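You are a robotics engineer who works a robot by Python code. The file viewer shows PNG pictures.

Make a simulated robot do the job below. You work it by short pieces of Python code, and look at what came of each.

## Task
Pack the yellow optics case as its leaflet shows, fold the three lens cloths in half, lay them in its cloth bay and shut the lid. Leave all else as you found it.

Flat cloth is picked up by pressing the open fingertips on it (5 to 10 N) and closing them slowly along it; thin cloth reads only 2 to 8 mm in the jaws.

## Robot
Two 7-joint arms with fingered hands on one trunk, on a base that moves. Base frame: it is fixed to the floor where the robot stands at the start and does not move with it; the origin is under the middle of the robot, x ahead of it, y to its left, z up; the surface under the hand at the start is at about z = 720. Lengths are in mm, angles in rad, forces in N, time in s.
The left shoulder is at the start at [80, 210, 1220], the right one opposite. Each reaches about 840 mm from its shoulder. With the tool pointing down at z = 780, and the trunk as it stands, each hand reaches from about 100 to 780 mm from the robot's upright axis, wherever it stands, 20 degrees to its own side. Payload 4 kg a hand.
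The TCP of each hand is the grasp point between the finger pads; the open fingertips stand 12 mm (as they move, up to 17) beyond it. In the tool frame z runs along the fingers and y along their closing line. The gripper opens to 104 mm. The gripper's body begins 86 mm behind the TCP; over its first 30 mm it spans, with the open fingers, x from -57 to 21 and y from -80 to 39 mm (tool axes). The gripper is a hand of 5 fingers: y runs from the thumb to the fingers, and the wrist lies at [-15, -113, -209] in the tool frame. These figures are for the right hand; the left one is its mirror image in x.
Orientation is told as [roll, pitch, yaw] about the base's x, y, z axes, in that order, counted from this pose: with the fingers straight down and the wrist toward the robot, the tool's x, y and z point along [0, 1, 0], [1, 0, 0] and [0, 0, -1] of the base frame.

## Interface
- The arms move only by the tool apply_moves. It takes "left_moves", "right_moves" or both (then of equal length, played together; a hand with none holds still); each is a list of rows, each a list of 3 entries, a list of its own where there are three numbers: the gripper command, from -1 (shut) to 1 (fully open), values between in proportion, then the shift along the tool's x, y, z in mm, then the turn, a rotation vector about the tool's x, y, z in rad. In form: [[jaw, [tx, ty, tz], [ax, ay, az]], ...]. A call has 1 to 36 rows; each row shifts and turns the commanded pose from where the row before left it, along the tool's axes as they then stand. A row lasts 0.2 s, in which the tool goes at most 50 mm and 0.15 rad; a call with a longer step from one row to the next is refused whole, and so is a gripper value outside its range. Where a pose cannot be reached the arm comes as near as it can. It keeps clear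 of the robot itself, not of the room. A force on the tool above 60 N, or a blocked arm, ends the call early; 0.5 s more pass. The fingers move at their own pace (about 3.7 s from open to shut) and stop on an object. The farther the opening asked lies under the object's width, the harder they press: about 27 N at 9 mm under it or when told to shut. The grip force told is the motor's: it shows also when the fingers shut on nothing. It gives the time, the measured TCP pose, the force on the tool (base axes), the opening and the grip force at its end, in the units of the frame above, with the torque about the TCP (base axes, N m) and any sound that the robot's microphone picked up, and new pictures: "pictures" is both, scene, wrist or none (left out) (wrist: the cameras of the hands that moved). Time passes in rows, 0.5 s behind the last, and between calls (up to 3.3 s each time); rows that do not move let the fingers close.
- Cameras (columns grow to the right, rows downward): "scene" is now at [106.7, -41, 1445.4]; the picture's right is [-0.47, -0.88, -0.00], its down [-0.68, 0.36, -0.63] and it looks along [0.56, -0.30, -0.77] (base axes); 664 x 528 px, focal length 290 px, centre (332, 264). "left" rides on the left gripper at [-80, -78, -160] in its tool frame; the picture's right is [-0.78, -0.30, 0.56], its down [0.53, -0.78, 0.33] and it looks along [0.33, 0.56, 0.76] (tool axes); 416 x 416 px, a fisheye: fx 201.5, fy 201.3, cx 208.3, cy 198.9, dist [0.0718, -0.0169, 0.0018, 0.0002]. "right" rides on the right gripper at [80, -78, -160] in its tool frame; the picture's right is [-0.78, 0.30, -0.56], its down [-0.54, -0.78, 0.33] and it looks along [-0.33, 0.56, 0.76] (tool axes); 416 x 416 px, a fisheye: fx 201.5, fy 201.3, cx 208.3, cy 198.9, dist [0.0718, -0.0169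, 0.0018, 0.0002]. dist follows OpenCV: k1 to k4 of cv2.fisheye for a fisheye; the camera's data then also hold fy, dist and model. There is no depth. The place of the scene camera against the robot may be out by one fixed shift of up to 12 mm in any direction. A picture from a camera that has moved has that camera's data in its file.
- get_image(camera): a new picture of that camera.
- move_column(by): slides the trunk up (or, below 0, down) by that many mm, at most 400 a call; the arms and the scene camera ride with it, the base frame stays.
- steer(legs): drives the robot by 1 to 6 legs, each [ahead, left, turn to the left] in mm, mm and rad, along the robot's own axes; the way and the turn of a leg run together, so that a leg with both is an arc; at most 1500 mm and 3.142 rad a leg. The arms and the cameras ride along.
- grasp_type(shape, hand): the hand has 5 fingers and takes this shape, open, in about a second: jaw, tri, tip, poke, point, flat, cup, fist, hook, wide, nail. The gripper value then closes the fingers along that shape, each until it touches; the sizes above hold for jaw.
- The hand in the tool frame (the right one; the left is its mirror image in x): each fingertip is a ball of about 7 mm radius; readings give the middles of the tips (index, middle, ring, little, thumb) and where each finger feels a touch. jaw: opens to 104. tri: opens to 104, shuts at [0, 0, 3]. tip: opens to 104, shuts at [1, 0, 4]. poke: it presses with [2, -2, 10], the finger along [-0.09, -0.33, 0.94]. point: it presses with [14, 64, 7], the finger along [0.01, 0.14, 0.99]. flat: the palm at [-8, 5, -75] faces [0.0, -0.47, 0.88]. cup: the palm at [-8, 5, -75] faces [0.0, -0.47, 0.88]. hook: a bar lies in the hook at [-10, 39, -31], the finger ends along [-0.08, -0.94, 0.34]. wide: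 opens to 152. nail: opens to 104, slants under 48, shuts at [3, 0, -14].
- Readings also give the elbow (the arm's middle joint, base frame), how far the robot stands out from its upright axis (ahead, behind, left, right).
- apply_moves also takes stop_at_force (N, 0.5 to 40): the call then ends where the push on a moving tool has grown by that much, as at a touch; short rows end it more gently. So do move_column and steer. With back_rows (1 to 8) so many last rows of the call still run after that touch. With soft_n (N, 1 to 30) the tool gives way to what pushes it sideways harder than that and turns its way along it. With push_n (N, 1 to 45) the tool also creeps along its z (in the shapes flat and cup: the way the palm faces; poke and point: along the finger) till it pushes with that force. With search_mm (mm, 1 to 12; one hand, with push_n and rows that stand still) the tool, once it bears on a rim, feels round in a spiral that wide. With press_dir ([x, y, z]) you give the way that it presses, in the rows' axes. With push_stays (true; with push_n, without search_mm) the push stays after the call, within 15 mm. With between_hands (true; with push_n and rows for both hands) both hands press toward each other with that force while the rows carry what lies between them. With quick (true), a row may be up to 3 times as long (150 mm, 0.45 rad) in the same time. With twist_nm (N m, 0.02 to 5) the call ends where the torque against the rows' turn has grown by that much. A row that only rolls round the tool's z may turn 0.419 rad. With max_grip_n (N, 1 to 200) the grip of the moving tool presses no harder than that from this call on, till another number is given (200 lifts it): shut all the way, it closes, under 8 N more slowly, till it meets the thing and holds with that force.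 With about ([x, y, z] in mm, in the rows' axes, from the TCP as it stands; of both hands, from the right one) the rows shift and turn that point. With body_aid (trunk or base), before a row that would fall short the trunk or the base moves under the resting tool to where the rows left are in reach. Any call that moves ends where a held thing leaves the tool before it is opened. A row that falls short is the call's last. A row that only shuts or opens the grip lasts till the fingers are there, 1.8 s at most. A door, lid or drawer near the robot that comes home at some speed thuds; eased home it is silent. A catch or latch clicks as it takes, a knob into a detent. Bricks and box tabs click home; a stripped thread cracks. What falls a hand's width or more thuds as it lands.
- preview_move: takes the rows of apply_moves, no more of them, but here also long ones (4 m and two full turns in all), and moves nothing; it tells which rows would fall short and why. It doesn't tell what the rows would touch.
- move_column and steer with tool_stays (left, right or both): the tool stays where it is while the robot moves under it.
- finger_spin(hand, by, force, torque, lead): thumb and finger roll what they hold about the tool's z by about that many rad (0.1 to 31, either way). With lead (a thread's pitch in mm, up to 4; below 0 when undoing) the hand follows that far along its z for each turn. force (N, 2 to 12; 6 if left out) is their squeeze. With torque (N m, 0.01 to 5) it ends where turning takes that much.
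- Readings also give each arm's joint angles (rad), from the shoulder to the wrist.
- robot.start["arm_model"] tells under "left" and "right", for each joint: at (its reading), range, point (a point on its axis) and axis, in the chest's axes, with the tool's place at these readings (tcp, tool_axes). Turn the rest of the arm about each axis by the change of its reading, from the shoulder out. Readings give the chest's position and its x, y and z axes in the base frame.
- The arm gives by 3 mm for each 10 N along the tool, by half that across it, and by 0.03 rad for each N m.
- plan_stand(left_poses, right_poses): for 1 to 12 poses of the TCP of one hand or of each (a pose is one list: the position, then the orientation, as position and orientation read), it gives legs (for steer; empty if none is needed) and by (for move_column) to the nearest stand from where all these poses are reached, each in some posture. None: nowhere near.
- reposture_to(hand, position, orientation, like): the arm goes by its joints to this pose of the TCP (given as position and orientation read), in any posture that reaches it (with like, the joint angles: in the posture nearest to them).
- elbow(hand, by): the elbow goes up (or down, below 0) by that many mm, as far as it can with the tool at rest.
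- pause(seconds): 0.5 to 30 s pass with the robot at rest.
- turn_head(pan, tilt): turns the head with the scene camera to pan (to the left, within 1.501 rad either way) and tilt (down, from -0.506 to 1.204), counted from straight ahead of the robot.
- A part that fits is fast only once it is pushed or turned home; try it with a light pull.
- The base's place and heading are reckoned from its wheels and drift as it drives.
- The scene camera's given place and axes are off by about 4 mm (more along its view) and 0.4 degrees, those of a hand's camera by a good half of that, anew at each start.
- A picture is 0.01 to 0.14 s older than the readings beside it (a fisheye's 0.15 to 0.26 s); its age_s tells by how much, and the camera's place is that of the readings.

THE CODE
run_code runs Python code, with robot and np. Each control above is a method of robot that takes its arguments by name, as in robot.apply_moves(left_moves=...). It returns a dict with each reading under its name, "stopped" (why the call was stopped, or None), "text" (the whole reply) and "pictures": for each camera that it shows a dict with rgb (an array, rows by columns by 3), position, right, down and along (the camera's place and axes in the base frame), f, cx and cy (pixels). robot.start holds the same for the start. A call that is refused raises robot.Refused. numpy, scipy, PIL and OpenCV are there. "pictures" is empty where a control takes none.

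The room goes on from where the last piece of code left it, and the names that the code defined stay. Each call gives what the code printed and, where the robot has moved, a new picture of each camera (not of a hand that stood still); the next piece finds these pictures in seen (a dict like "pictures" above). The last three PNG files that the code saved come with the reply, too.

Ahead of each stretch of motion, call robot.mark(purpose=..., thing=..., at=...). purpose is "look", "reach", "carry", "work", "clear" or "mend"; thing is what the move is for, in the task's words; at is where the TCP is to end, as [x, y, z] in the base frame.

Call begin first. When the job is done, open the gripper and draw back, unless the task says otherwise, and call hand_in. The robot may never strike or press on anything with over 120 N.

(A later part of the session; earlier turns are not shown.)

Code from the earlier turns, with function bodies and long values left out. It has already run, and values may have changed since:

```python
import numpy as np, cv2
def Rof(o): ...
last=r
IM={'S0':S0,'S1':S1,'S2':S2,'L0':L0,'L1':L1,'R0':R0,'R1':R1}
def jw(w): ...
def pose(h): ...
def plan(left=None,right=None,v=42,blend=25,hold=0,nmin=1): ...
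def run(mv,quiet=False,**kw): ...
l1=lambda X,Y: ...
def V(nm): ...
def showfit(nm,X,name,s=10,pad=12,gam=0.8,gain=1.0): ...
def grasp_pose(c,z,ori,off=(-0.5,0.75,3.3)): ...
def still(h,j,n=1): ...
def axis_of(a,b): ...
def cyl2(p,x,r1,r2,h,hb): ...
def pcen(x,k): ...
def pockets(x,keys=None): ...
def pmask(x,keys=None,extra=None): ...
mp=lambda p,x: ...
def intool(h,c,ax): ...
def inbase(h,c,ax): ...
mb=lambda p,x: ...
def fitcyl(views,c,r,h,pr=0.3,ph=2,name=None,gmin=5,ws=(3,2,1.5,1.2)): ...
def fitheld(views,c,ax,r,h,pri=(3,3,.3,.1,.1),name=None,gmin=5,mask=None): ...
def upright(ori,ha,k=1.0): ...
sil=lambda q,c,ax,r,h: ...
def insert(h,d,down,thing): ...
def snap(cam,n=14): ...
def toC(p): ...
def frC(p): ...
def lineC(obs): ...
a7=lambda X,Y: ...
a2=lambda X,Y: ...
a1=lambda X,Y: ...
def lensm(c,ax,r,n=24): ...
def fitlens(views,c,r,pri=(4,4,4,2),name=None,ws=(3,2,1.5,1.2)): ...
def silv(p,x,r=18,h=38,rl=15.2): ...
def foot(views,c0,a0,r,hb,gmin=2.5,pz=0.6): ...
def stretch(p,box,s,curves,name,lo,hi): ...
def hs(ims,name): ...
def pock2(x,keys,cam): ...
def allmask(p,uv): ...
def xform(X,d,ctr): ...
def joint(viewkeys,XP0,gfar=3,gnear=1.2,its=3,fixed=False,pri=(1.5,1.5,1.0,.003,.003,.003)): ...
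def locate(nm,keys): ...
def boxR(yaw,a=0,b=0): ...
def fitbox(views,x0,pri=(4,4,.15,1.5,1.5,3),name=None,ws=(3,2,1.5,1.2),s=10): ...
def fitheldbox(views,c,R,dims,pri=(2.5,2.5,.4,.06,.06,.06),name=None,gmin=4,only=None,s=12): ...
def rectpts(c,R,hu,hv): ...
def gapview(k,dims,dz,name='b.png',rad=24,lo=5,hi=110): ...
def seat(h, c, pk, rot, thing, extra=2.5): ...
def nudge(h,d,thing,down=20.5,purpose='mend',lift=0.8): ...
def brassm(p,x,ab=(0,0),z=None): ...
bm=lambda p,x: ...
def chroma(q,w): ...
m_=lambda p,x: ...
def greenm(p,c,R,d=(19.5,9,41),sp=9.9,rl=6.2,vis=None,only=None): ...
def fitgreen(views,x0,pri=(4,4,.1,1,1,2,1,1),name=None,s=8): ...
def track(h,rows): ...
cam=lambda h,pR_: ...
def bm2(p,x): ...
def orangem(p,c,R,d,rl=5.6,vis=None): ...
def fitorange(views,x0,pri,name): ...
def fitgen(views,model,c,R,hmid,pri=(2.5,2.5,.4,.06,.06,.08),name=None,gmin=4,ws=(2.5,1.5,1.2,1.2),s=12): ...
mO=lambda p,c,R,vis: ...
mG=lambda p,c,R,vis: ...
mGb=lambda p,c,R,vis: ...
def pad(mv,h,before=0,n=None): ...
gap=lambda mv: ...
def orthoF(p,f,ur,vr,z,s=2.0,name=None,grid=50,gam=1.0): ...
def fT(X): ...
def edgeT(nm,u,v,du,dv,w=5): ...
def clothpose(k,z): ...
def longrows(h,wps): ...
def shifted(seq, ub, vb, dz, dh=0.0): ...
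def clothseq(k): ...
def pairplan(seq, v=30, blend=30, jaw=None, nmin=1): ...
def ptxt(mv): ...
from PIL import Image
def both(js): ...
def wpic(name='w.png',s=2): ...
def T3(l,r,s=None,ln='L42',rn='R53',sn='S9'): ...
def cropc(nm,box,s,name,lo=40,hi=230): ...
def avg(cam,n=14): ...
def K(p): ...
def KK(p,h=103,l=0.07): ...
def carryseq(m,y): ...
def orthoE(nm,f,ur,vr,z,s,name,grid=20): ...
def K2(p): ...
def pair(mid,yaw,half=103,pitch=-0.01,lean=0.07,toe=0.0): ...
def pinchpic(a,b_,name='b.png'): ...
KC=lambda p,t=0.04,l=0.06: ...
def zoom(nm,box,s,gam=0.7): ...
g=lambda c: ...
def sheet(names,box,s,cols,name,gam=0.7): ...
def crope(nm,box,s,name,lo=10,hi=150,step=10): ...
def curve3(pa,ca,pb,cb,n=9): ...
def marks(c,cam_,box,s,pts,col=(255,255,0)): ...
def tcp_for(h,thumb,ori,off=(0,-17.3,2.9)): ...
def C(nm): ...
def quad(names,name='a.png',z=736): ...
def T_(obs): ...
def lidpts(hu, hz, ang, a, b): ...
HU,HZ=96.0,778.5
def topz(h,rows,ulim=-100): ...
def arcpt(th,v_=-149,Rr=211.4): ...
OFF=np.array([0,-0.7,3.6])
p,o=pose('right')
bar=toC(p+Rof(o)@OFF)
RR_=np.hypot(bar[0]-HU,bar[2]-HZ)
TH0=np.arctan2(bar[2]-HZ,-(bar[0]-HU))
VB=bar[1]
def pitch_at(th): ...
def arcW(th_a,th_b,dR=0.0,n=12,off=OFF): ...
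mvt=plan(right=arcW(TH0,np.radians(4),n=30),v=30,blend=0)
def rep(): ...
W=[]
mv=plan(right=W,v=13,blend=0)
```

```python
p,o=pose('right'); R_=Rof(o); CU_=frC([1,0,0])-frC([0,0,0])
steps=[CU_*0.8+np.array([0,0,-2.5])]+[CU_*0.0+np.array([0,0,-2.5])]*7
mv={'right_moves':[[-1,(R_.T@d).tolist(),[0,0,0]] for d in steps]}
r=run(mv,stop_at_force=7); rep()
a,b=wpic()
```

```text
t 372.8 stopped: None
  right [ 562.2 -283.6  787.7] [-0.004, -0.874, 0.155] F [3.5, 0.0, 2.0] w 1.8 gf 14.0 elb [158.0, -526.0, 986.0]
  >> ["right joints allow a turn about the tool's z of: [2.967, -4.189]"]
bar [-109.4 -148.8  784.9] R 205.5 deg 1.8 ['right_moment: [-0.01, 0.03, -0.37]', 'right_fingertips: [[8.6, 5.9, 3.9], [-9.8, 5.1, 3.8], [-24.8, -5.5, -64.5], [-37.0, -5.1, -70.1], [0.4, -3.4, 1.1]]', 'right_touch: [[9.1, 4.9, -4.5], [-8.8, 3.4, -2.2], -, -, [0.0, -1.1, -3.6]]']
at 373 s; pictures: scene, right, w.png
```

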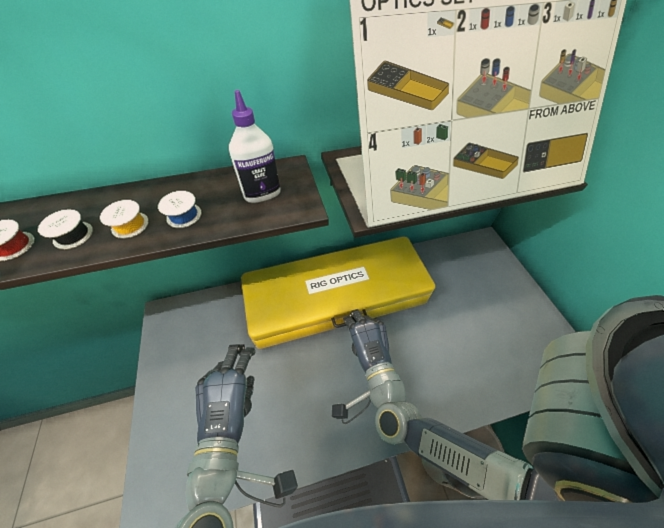

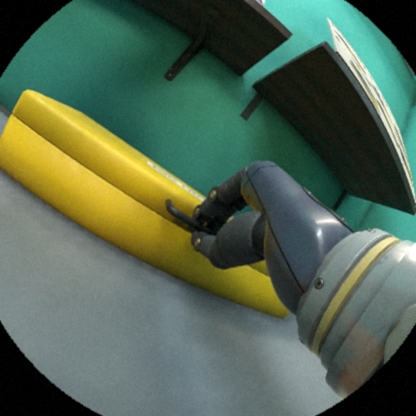

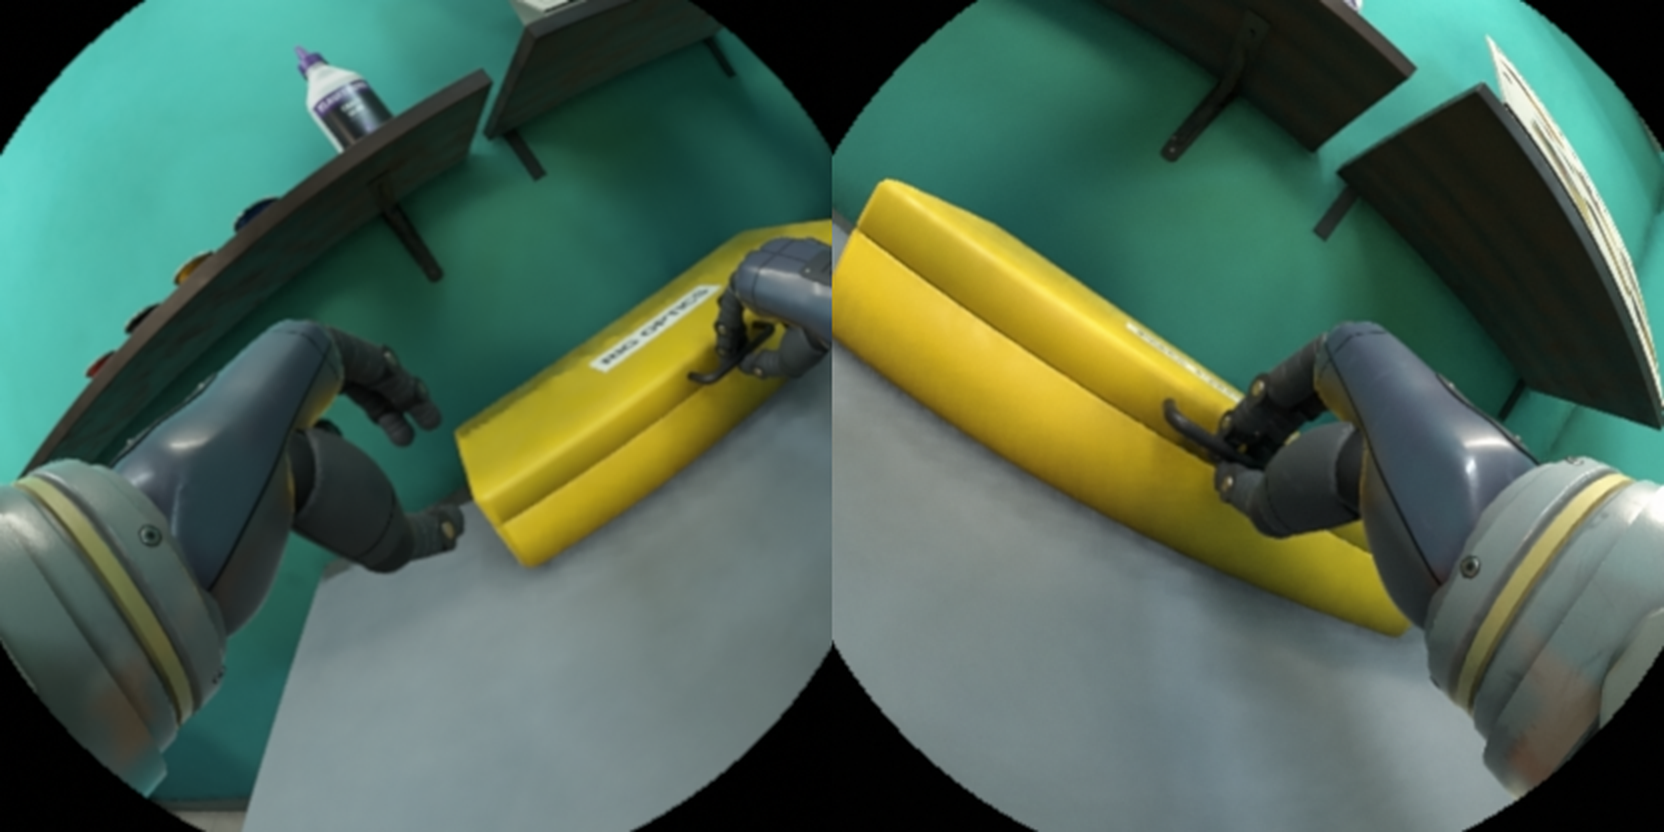

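```python
tp=frC([-205,-290,885])
robot.mark(purpose="clear",thing="lid of the yellow optics case",at=tp.round().tolist())
mv={'right_moves':[[jw(14),[0,0,0],[0,0,0]],[jw(14),[0,2,-2],[0,0,0]],[jw(18),[0,1,-6],[0,0,0]],[jw(22),[0,0,-10],[0,0,0]]]}
r=run(mv); rep()
mv=plan(right=[(frC([-165,-165,835]),(0,-0.85,0.16),jw(40)),(tp,(0.08,-0.75,0.2),jw(70))],left=[(pose('left')[0],None,jw(70))],v=28,blend=30)
print(ptxt(mv))
if 'right_touch' not in last['text']:
    r=run(mv)
a,b=wpic()
```

```text
t 375.7 stopped: None
  right [ 548.4 -285.7  800.6] [-0.004, -0.874, 0.155] F [1.1, 0.1, -1.8] w 21.4 gf 0.1 elb [147.0, -533.0, 995.0]
  >> ["right joints allow a turn about the tool's z of: [2.967, -4.189]"]
bar [-123.3 -148.7  797.8] R 220.2 deg 5.0 ['right_moment: [0.21, -0.28, -0.3]', 'right_fingertips: [[9.2, 17.8, 3.5], [-9.1, 18.2, 4.3], [-24.3, -7.3, -56.2], [-36.3, -8.2, -62.2], [0.1, -19.5, 2.5]]']
every row is in reach
t 378.8 stopped: None
  left [453.5 -65.2 890.5] [-0.078, -0.747, 0.0] F [-0.3, 1.6, 1.3] w 70.6 gf 0.0 elb [-10.0, 118.0, 1064.0]
  right [ 492.6 -438.   884.6] [0.077, -0.749, 0.204] F [-0.7, -0.5, -0.4] w 69.4 gf 0.1 elb [32.0, -544.0, 1128.0]
  >> ["left joints allow a turn about the tool's z of: [2.967, -1.396]", "right joints allow a turn about the tool's z of: [0.873, -3.84]"]
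at 379 s; pictures: scene, right, left, w.png
```

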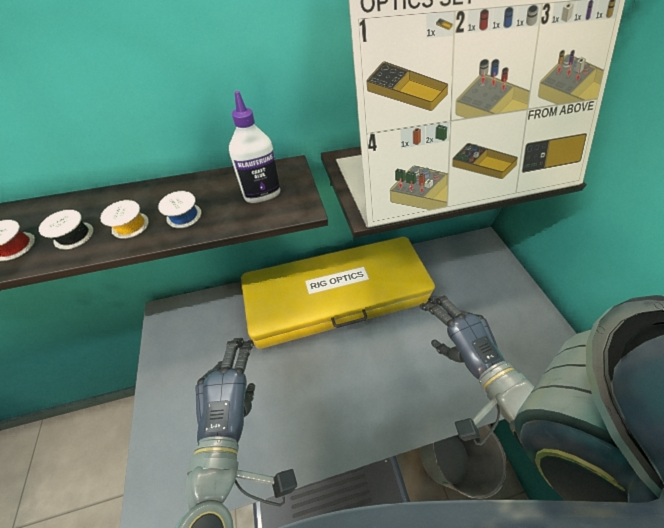

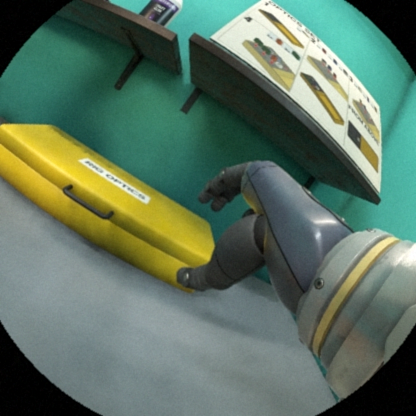

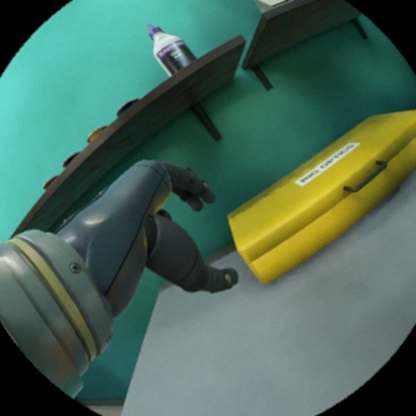

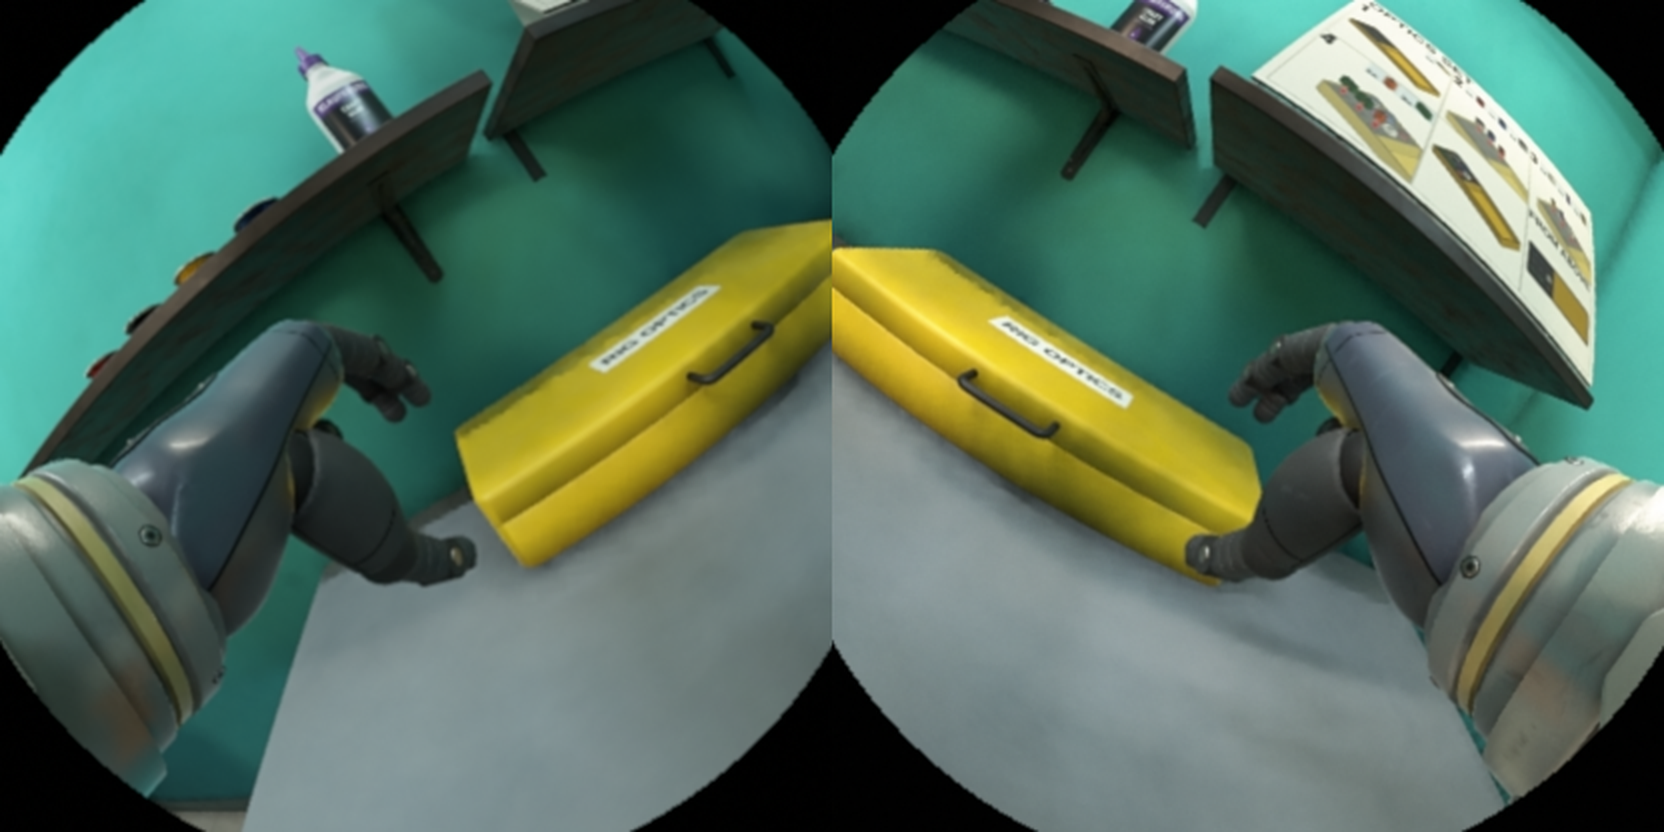

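```python
a=snap('left',20); b=snap('right',20); s=snap('scene',16)
t1=cv2.resize(IM[a]['rgb'][100:300,216:416],None,fx=4,fy=4,interpolation=cv2.INTER_CUBIC); t2=cv2.resize(IM[b]['rgb'][105:305,0:230],None,fx=4,fy=4,interpolation=cv2.INTER_CUBIC)
Image.fromarray(np.hstack([t1,t2])).save('a.png')
Image.fromarray(np.hstack([robot.start['pictures']['scene']['rgb'],IM[s]['rgb']])).resize((1792,713),Image.LANCZOS).save('b.png')
```

```text
at 379 s; pictures: a.png, b.png
```

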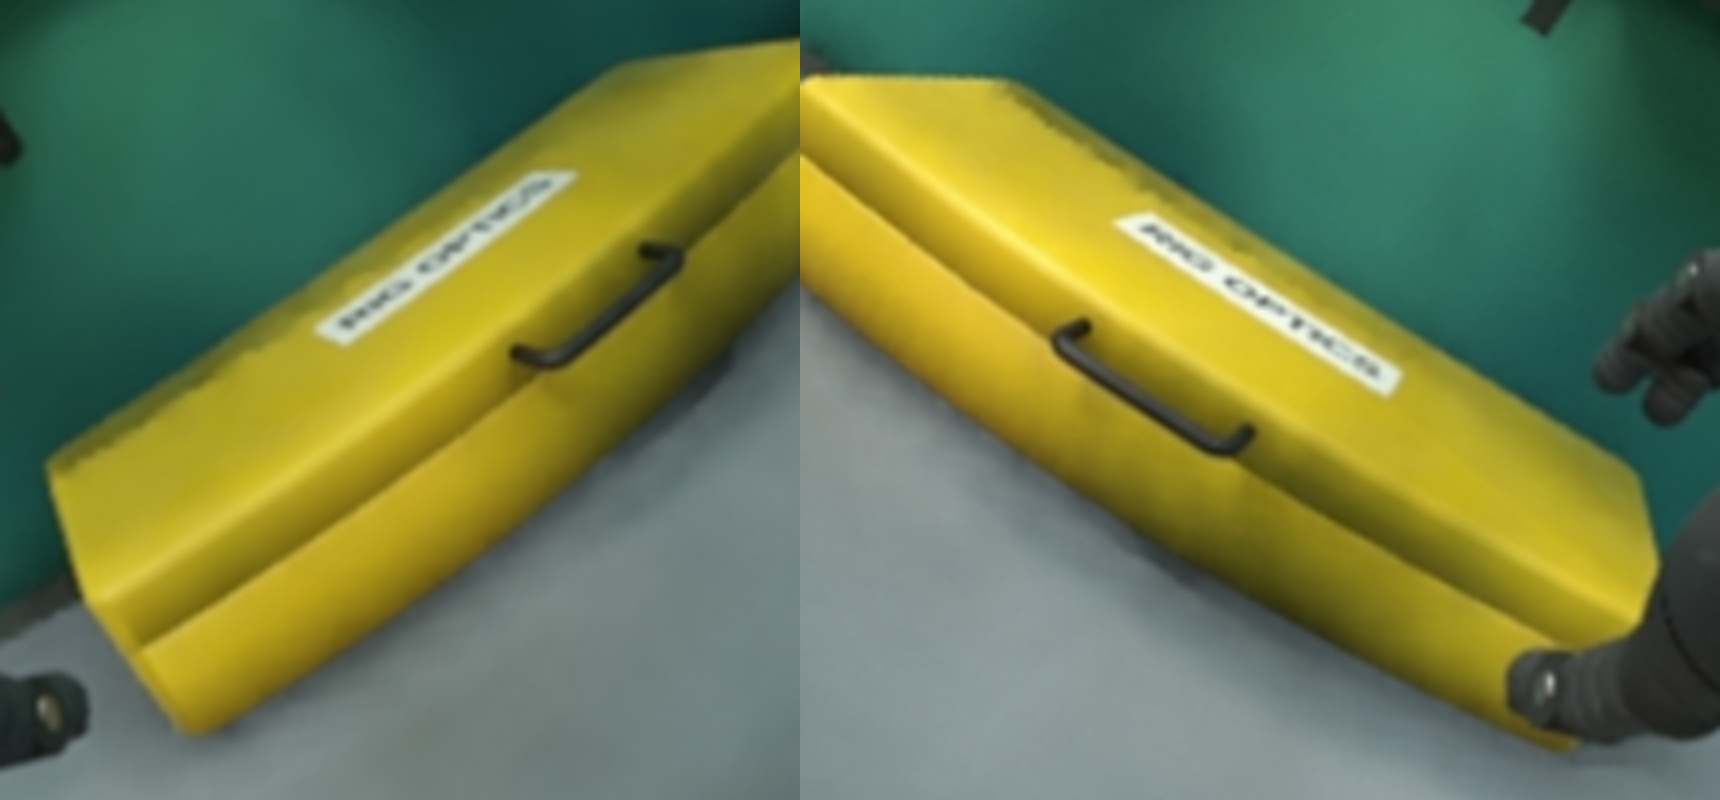

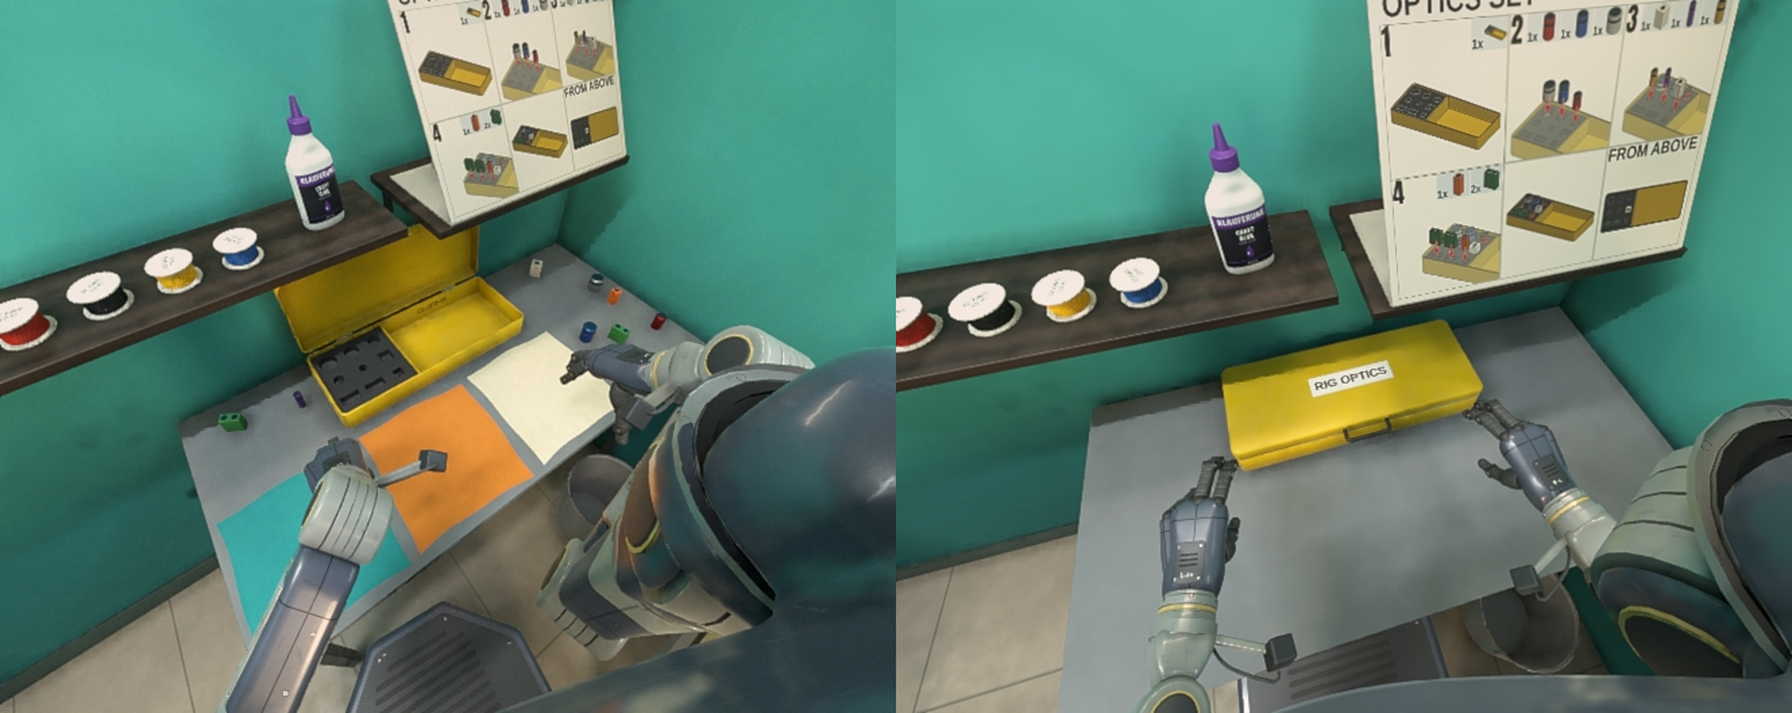

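Request:
hand_in()

```text
Handed in.
```

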